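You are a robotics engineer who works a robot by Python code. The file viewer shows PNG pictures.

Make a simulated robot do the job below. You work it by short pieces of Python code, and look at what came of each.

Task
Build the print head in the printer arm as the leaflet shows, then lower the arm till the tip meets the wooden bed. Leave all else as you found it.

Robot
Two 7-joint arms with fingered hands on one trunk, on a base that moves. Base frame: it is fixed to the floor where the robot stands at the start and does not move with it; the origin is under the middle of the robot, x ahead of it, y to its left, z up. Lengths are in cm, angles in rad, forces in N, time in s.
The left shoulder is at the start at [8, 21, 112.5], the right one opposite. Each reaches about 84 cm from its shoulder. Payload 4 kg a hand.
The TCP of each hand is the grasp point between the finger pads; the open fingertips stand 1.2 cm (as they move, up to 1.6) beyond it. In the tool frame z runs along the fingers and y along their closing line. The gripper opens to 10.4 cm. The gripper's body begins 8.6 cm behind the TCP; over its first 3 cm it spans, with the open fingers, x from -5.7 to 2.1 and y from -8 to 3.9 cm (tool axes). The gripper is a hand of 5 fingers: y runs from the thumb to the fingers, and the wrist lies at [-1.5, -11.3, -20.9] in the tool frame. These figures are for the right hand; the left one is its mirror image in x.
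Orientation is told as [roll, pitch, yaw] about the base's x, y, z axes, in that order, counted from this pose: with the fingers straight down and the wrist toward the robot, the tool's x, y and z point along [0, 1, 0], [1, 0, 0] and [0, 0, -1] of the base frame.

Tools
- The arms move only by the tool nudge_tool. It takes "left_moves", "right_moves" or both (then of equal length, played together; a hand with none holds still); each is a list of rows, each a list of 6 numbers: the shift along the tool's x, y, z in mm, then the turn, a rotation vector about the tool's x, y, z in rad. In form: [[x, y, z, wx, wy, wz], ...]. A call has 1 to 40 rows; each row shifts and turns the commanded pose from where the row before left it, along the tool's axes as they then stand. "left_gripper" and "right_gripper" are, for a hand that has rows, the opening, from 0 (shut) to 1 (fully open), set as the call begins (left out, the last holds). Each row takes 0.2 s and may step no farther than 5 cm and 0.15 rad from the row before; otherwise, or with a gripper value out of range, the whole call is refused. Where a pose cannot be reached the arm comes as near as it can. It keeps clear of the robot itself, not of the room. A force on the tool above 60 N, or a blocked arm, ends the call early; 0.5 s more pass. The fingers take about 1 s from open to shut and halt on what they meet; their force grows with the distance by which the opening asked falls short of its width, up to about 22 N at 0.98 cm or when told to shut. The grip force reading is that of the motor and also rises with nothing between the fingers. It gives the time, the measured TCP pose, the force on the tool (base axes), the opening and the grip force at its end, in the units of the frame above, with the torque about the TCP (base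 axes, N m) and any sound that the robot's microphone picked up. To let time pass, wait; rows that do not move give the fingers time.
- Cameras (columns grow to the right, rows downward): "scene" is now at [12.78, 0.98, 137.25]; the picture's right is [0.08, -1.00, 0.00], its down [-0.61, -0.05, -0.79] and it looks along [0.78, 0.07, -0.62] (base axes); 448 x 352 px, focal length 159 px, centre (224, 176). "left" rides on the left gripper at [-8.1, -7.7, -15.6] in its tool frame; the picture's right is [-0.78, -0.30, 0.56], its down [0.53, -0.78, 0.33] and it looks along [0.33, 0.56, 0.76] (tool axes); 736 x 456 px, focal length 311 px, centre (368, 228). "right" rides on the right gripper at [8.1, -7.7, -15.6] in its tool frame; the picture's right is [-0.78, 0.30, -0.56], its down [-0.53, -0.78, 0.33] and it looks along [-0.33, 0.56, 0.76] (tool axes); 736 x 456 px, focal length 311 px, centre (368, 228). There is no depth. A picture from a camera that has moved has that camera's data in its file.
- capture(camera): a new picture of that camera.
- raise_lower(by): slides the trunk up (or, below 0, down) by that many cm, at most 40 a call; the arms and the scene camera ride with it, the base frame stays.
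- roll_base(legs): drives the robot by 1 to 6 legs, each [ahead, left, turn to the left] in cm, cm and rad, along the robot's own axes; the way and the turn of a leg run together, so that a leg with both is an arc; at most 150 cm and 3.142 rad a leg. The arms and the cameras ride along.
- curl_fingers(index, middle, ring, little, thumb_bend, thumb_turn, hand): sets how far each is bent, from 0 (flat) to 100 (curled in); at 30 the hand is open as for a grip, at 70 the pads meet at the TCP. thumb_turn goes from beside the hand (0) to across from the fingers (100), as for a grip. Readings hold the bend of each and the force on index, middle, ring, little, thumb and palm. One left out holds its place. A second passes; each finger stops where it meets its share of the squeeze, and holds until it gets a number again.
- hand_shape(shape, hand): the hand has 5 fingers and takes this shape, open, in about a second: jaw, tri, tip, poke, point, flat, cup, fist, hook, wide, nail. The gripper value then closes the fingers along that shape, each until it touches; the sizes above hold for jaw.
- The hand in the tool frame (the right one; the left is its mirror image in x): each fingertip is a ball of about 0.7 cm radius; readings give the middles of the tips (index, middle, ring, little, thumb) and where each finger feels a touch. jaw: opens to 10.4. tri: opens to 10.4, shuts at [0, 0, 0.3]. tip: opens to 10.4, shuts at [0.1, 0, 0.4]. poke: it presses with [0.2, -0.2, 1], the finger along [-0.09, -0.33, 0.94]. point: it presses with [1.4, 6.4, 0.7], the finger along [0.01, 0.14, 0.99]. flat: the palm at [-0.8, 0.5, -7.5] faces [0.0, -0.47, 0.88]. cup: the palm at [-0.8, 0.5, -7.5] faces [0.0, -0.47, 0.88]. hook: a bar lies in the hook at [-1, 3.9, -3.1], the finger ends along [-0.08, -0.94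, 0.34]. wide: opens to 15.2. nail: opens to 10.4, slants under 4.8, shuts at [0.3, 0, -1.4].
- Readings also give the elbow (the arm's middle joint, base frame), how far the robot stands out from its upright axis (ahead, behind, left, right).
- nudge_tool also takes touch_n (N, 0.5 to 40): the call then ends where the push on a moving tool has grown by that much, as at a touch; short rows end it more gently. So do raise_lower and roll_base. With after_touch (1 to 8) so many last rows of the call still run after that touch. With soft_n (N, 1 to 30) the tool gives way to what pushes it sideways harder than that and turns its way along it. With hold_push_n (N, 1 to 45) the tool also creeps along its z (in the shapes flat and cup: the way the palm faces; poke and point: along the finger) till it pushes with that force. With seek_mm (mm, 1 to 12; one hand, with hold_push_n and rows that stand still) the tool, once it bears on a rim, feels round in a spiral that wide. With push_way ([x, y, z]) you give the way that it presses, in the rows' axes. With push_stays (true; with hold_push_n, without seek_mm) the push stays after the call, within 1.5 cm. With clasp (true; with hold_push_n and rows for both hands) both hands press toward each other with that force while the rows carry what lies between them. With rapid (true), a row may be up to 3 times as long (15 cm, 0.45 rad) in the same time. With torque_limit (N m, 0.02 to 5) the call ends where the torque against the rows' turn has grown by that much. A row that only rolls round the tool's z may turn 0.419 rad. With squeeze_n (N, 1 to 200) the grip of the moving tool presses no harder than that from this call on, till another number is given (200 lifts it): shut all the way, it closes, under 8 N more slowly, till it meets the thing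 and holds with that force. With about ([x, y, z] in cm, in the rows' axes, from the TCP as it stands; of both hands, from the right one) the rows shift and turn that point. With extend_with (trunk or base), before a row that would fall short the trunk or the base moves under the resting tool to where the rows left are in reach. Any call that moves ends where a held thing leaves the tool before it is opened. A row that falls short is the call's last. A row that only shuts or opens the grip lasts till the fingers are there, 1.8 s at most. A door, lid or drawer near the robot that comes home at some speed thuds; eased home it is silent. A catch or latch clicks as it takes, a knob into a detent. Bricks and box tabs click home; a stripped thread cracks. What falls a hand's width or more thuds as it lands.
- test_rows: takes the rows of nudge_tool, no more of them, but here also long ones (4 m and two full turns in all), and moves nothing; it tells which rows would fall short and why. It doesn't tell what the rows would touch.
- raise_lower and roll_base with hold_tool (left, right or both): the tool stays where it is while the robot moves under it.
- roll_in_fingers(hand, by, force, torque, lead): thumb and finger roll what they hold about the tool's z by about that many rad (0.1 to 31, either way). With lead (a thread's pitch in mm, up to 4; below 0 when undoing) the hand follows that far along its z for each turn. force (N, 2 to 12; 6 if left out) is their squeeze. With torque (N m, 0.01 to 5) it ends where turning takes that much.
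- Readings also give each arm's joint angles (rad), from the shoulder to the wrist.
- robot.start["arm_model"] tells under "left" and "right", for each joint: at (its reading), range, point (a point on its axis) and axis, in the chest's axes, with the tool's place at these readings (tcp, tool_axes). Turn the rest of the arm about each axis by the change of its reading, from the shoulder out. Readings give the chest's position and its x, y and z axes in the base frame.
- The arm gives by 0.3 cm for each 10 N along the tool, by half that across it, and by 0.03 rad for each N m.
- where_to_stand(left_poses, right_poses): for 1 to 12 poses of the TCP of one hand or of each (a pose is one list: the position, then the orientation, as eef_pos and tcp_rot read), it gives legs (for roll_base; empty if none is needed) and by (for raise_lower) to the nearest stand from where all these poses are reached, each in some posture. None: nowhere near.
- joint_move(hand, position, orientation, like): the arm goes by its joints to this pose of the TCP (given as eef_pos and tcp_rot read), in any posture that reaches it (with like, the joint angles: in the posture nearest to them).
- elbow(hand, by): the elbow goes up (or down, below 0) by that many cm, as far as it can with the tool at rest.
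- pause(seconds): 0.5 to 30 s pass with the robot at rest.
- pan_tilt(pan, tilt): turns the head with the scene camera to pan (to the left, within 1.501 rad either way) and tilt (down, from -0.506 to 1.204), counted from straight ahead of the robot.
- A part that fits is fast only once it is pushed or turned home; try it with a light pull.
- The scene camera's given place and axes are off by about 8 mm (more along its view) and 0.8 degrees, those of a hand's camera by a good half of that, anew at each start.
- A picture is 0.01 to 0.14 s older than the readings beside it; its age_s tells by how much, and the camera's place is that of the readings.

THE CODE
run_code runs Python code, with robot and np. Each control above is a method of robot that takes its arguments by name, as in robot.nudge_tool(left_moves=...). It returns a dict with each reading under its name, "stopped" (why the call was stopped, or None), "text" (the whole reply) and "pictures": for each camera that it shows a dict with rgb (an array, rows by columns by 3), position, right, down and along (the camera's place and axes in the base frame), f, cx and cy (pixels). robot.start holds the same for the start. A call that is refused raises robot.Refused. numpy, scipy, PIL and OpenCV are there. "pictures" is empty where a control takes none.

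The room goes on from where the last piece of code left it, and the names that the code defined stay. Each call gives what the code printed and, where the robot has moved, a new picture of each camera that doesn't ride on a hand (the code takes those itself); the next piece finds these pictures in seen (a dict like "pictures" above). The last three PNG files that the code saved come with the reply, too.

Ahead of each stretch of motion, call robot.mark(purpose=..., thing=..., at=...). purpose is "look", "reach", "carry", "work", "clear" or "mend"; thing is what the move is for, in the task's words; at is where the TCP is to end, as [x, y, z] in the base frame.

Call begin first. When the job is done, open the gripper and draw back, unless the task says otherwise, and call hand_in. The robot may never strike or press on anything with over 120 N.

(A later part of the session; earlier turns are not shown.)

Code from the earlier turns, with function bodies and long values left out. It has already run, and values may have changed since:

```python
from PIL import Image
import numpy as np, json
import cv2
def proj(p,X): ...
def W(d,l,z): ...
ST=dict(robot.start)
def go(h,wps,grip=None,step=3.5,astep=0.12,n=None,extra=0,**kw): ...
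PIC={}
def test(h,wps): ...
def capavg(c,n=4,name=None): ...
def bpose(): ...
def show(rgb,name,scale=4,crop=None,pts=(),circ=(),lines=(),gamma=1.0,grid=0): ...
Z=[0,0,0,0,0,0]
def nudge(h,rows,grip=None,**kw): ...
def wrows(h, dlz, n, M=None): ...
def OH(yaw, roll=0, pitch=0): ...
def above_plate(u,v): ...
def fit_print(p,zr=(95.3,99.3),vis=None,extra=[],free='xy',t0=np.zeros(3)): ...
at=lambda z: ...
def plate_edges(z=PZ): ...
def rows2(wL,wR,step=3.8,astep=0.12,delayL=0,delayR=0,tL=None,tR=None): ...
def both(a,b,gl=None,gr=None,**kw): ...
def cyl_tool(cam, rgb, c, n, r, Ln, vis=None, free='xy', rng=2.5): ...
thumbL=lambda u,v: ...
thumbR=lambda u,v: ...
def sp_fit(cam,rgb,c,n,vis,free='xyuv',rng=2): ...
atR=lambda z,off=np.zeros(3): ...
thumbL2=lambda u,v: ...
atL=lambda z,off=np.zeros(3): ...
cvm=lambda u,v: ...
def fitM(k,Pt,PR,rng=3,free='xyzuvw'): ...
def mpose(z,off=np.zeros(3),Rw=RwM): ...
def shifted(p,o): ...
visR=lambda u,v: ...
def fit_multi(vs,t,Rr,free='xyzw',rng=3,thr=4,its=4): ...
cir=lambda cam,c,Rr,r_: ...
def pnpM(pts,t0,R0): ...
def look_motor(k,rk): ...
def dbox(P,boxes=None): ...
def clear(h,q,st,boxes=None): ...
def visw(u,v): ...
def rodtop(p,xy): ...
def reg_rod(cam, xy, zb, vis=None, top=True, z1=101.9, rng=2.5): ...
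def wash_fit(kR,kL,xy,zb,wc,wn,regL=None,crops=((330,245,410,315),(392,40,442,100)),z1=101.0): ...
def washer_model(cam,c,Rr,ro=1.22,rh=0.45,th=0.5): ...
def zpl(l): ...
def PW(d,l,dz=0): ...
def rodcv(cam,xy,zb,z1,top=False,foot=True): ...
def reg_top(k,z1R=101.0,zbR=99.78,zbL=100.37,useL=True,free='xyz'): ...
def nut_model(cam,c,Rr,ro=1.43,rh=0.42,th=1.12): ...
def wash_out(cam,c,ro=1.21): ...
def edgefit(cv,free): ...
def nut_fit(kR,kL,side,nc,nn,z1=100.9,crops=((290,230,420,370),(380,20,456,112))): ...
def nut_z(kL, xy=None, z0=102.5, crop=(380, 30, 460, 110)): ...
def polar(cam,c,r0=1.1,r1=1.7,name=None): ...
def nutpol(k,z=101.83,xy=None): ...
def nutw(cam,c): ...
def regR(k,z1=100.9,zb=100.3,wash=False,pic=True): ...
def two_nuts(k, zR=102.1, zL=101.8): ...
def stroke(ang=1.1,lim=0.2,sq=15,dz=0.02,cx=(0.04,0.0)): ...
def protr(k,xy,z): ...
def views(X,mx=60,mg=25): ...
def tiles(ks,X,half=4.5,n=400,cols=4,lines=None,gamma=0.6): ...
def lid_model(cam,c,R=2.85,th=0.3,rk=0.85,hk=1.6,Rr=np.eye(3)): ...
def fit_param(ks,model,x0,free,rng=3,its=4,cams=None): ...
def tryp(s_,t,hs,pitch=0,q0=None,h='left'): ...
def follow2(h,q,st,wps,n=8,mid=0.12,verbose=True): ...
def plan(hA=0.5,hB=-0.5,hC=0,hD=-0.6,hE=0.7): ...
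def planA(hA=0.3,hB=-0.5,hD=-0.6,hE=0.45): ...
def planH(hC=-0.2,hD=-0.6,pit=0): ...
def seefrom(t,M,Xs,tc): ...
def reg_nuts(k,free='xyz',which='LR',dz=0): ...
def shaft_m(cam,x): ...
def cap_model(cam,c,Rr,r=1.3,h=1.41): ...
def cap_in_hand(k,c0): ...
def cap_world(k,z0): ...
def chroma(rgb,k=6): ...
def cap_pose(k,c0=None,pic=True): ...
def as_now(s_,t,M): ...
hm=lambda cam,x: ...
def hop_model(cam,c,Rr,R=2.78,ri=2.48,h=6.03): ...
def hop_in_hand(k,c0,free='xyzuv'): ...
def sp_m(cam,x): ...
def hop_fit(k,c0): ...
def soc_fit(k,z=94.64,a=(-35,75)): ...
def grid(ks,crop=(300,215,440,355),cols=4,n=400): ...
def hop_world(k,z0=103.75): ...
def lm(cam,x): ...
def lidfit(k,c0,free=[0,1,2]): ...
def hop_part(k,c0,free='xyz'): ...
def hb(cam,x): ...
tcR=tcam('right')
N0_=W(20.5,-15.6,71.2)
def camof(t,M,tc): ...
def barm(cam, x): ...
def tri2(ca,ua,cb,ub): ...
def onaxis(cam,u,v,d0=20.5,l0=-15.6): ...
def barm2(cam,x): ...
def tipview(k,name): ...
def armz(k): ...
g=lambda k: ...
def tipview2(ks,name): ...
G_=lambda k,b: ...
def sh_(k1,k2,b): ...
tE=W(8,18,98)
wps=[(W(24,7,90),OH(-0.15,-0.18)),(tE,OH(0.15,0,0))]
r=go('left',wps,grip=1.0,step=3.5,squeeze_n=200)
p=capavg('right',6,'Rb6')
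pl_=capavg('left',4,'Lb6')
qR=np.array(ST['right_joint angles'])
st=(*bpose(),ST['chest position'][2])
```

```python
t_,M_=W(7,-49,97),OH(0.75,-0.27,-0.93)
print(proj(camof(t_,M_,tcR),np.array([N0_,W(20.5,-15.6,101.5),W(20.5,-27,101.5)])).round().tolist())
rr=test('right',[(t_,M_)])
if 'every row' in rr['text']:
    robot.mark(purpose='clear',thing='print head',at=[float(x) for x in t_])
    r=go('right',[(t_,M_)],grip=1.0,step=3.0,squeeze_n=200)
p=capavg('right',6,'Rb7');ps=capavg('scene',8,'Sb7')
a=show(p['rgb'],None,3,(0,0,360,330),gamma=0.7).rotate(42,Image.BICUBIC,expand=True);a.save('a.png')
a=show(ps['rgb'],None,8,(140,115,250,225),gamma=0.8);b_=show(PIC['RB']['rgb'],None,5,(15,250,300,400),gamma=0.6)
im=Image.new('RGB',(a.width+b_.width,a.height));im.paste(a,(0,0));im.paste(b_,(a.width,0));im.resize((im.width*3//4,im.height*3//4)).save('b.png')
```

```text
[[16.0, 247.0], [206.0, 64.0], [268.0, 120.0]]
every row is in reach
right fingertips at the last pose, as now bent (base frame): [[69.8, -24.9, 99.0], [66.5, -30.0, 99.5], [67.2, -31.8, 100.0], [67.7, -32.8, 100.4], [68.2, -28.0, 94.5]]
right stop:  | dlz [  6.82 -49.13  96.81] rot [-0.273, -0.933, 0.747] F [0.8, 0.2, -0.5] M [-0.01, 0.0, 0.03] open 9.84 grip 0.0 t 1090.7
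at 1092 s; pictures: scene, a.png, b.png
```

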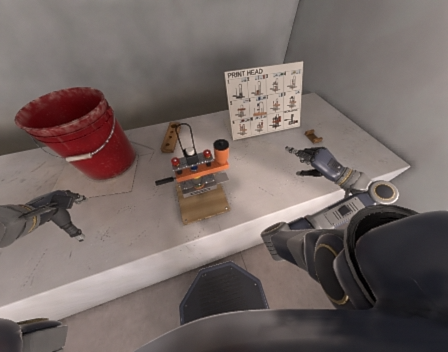

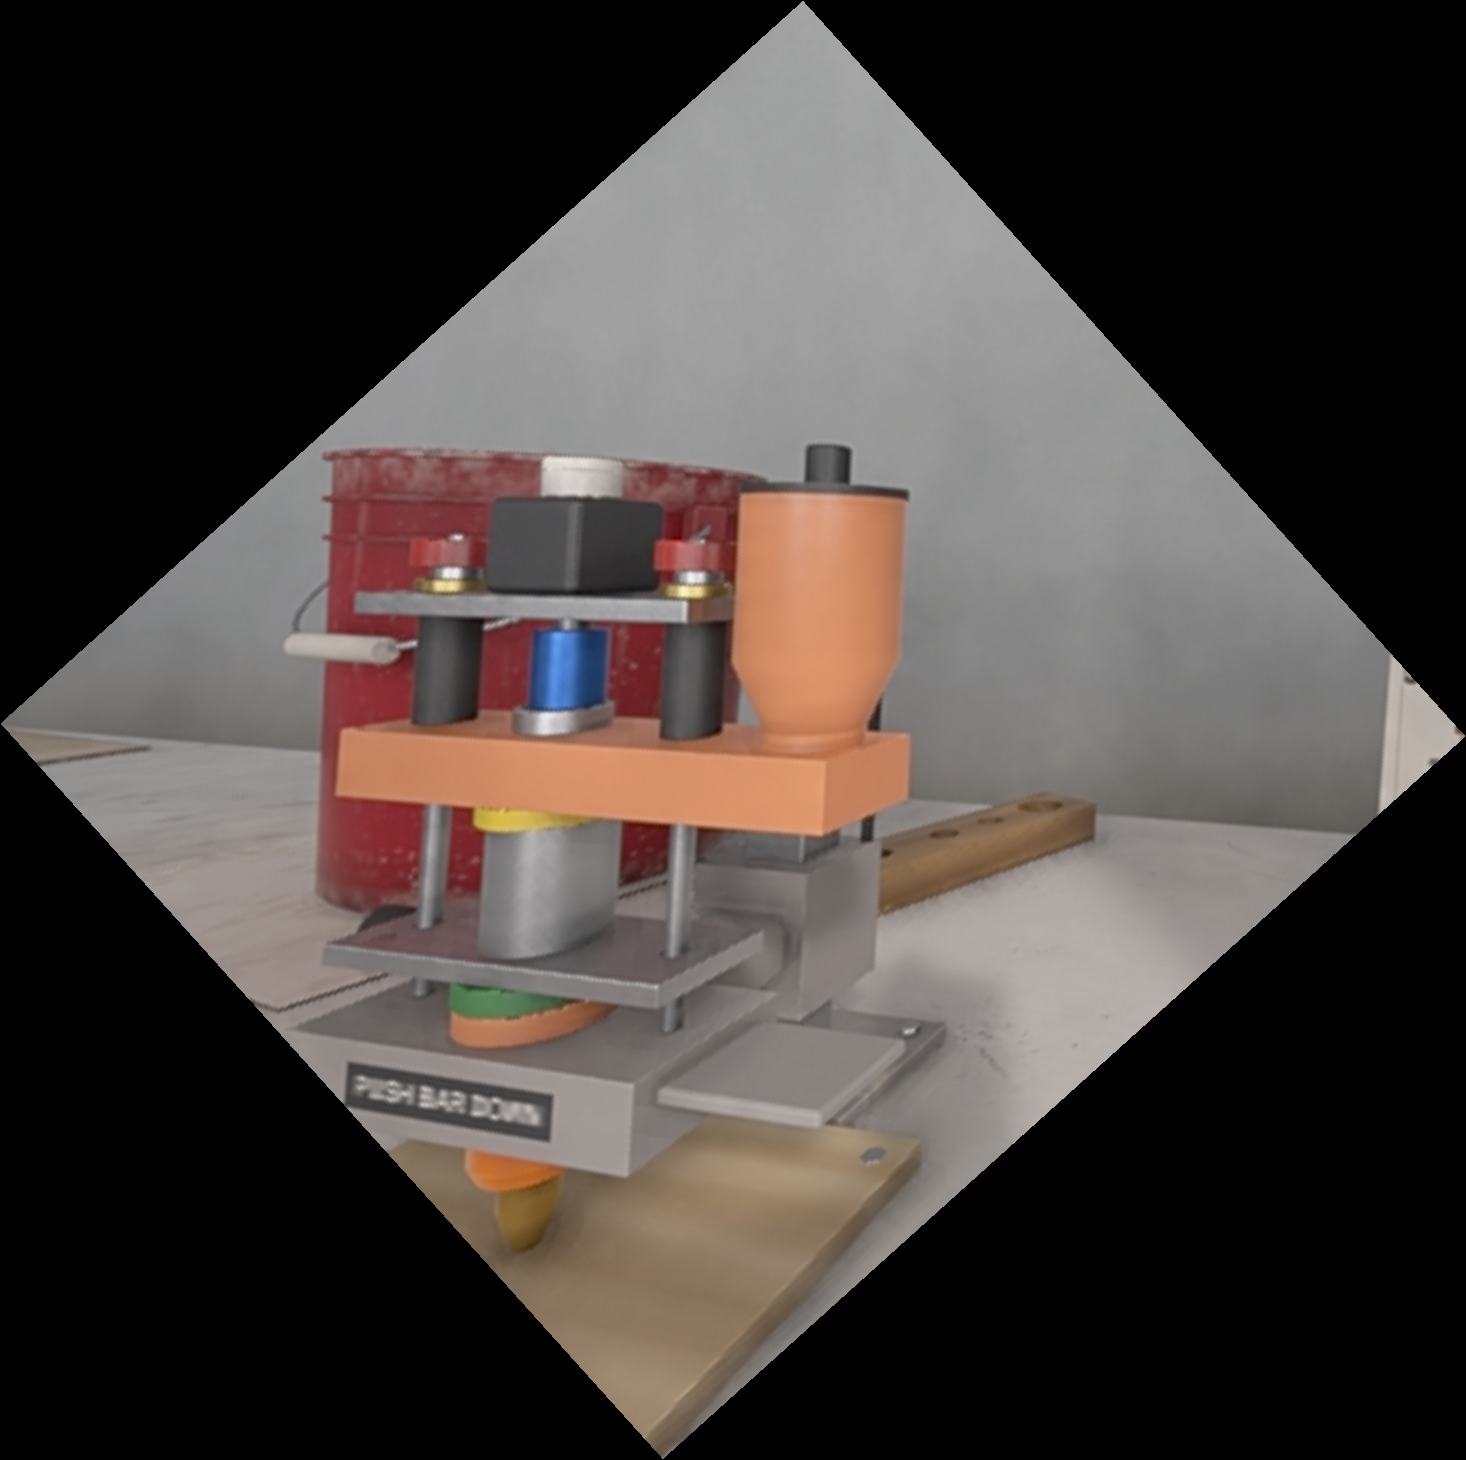

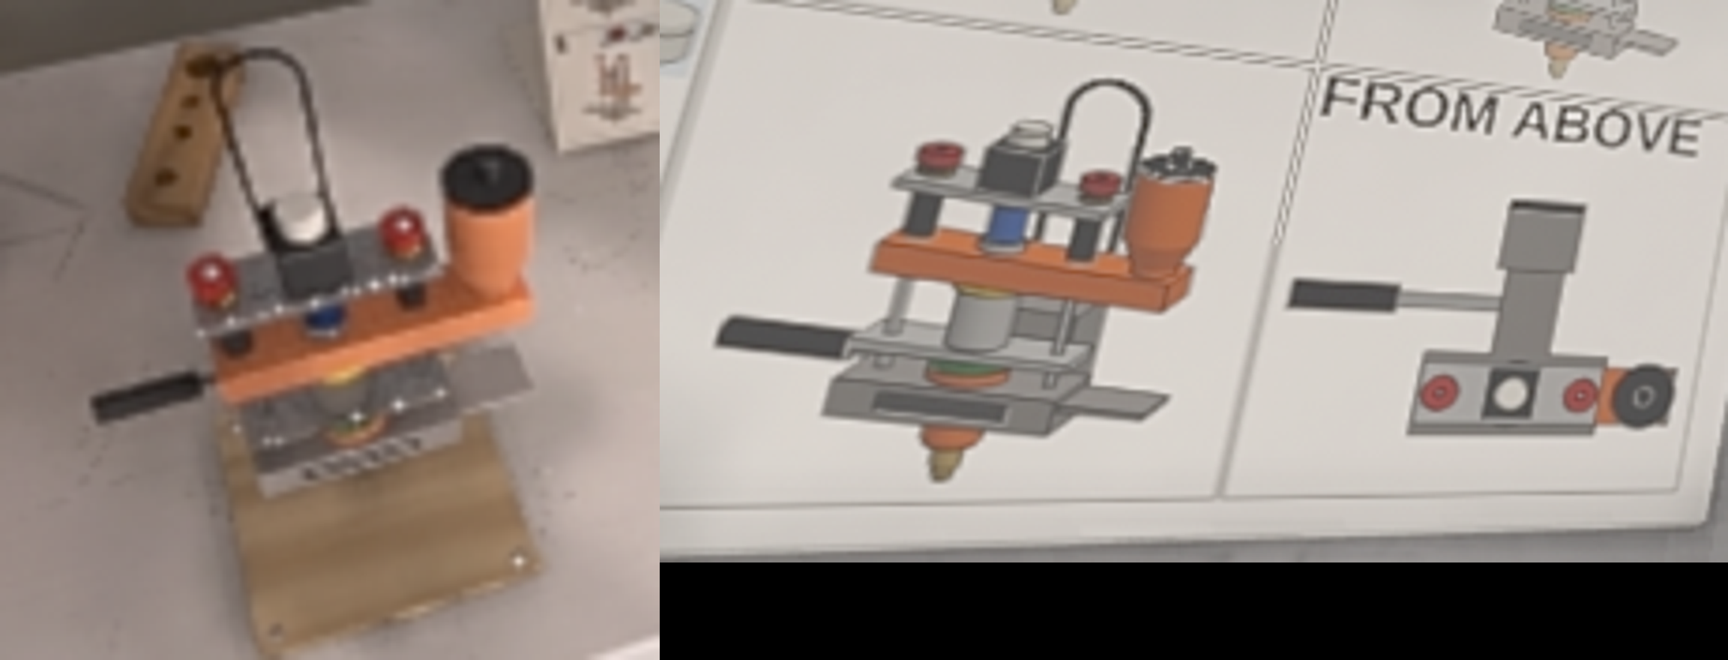

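Request:
hand_in()

```text
Handed in.
```

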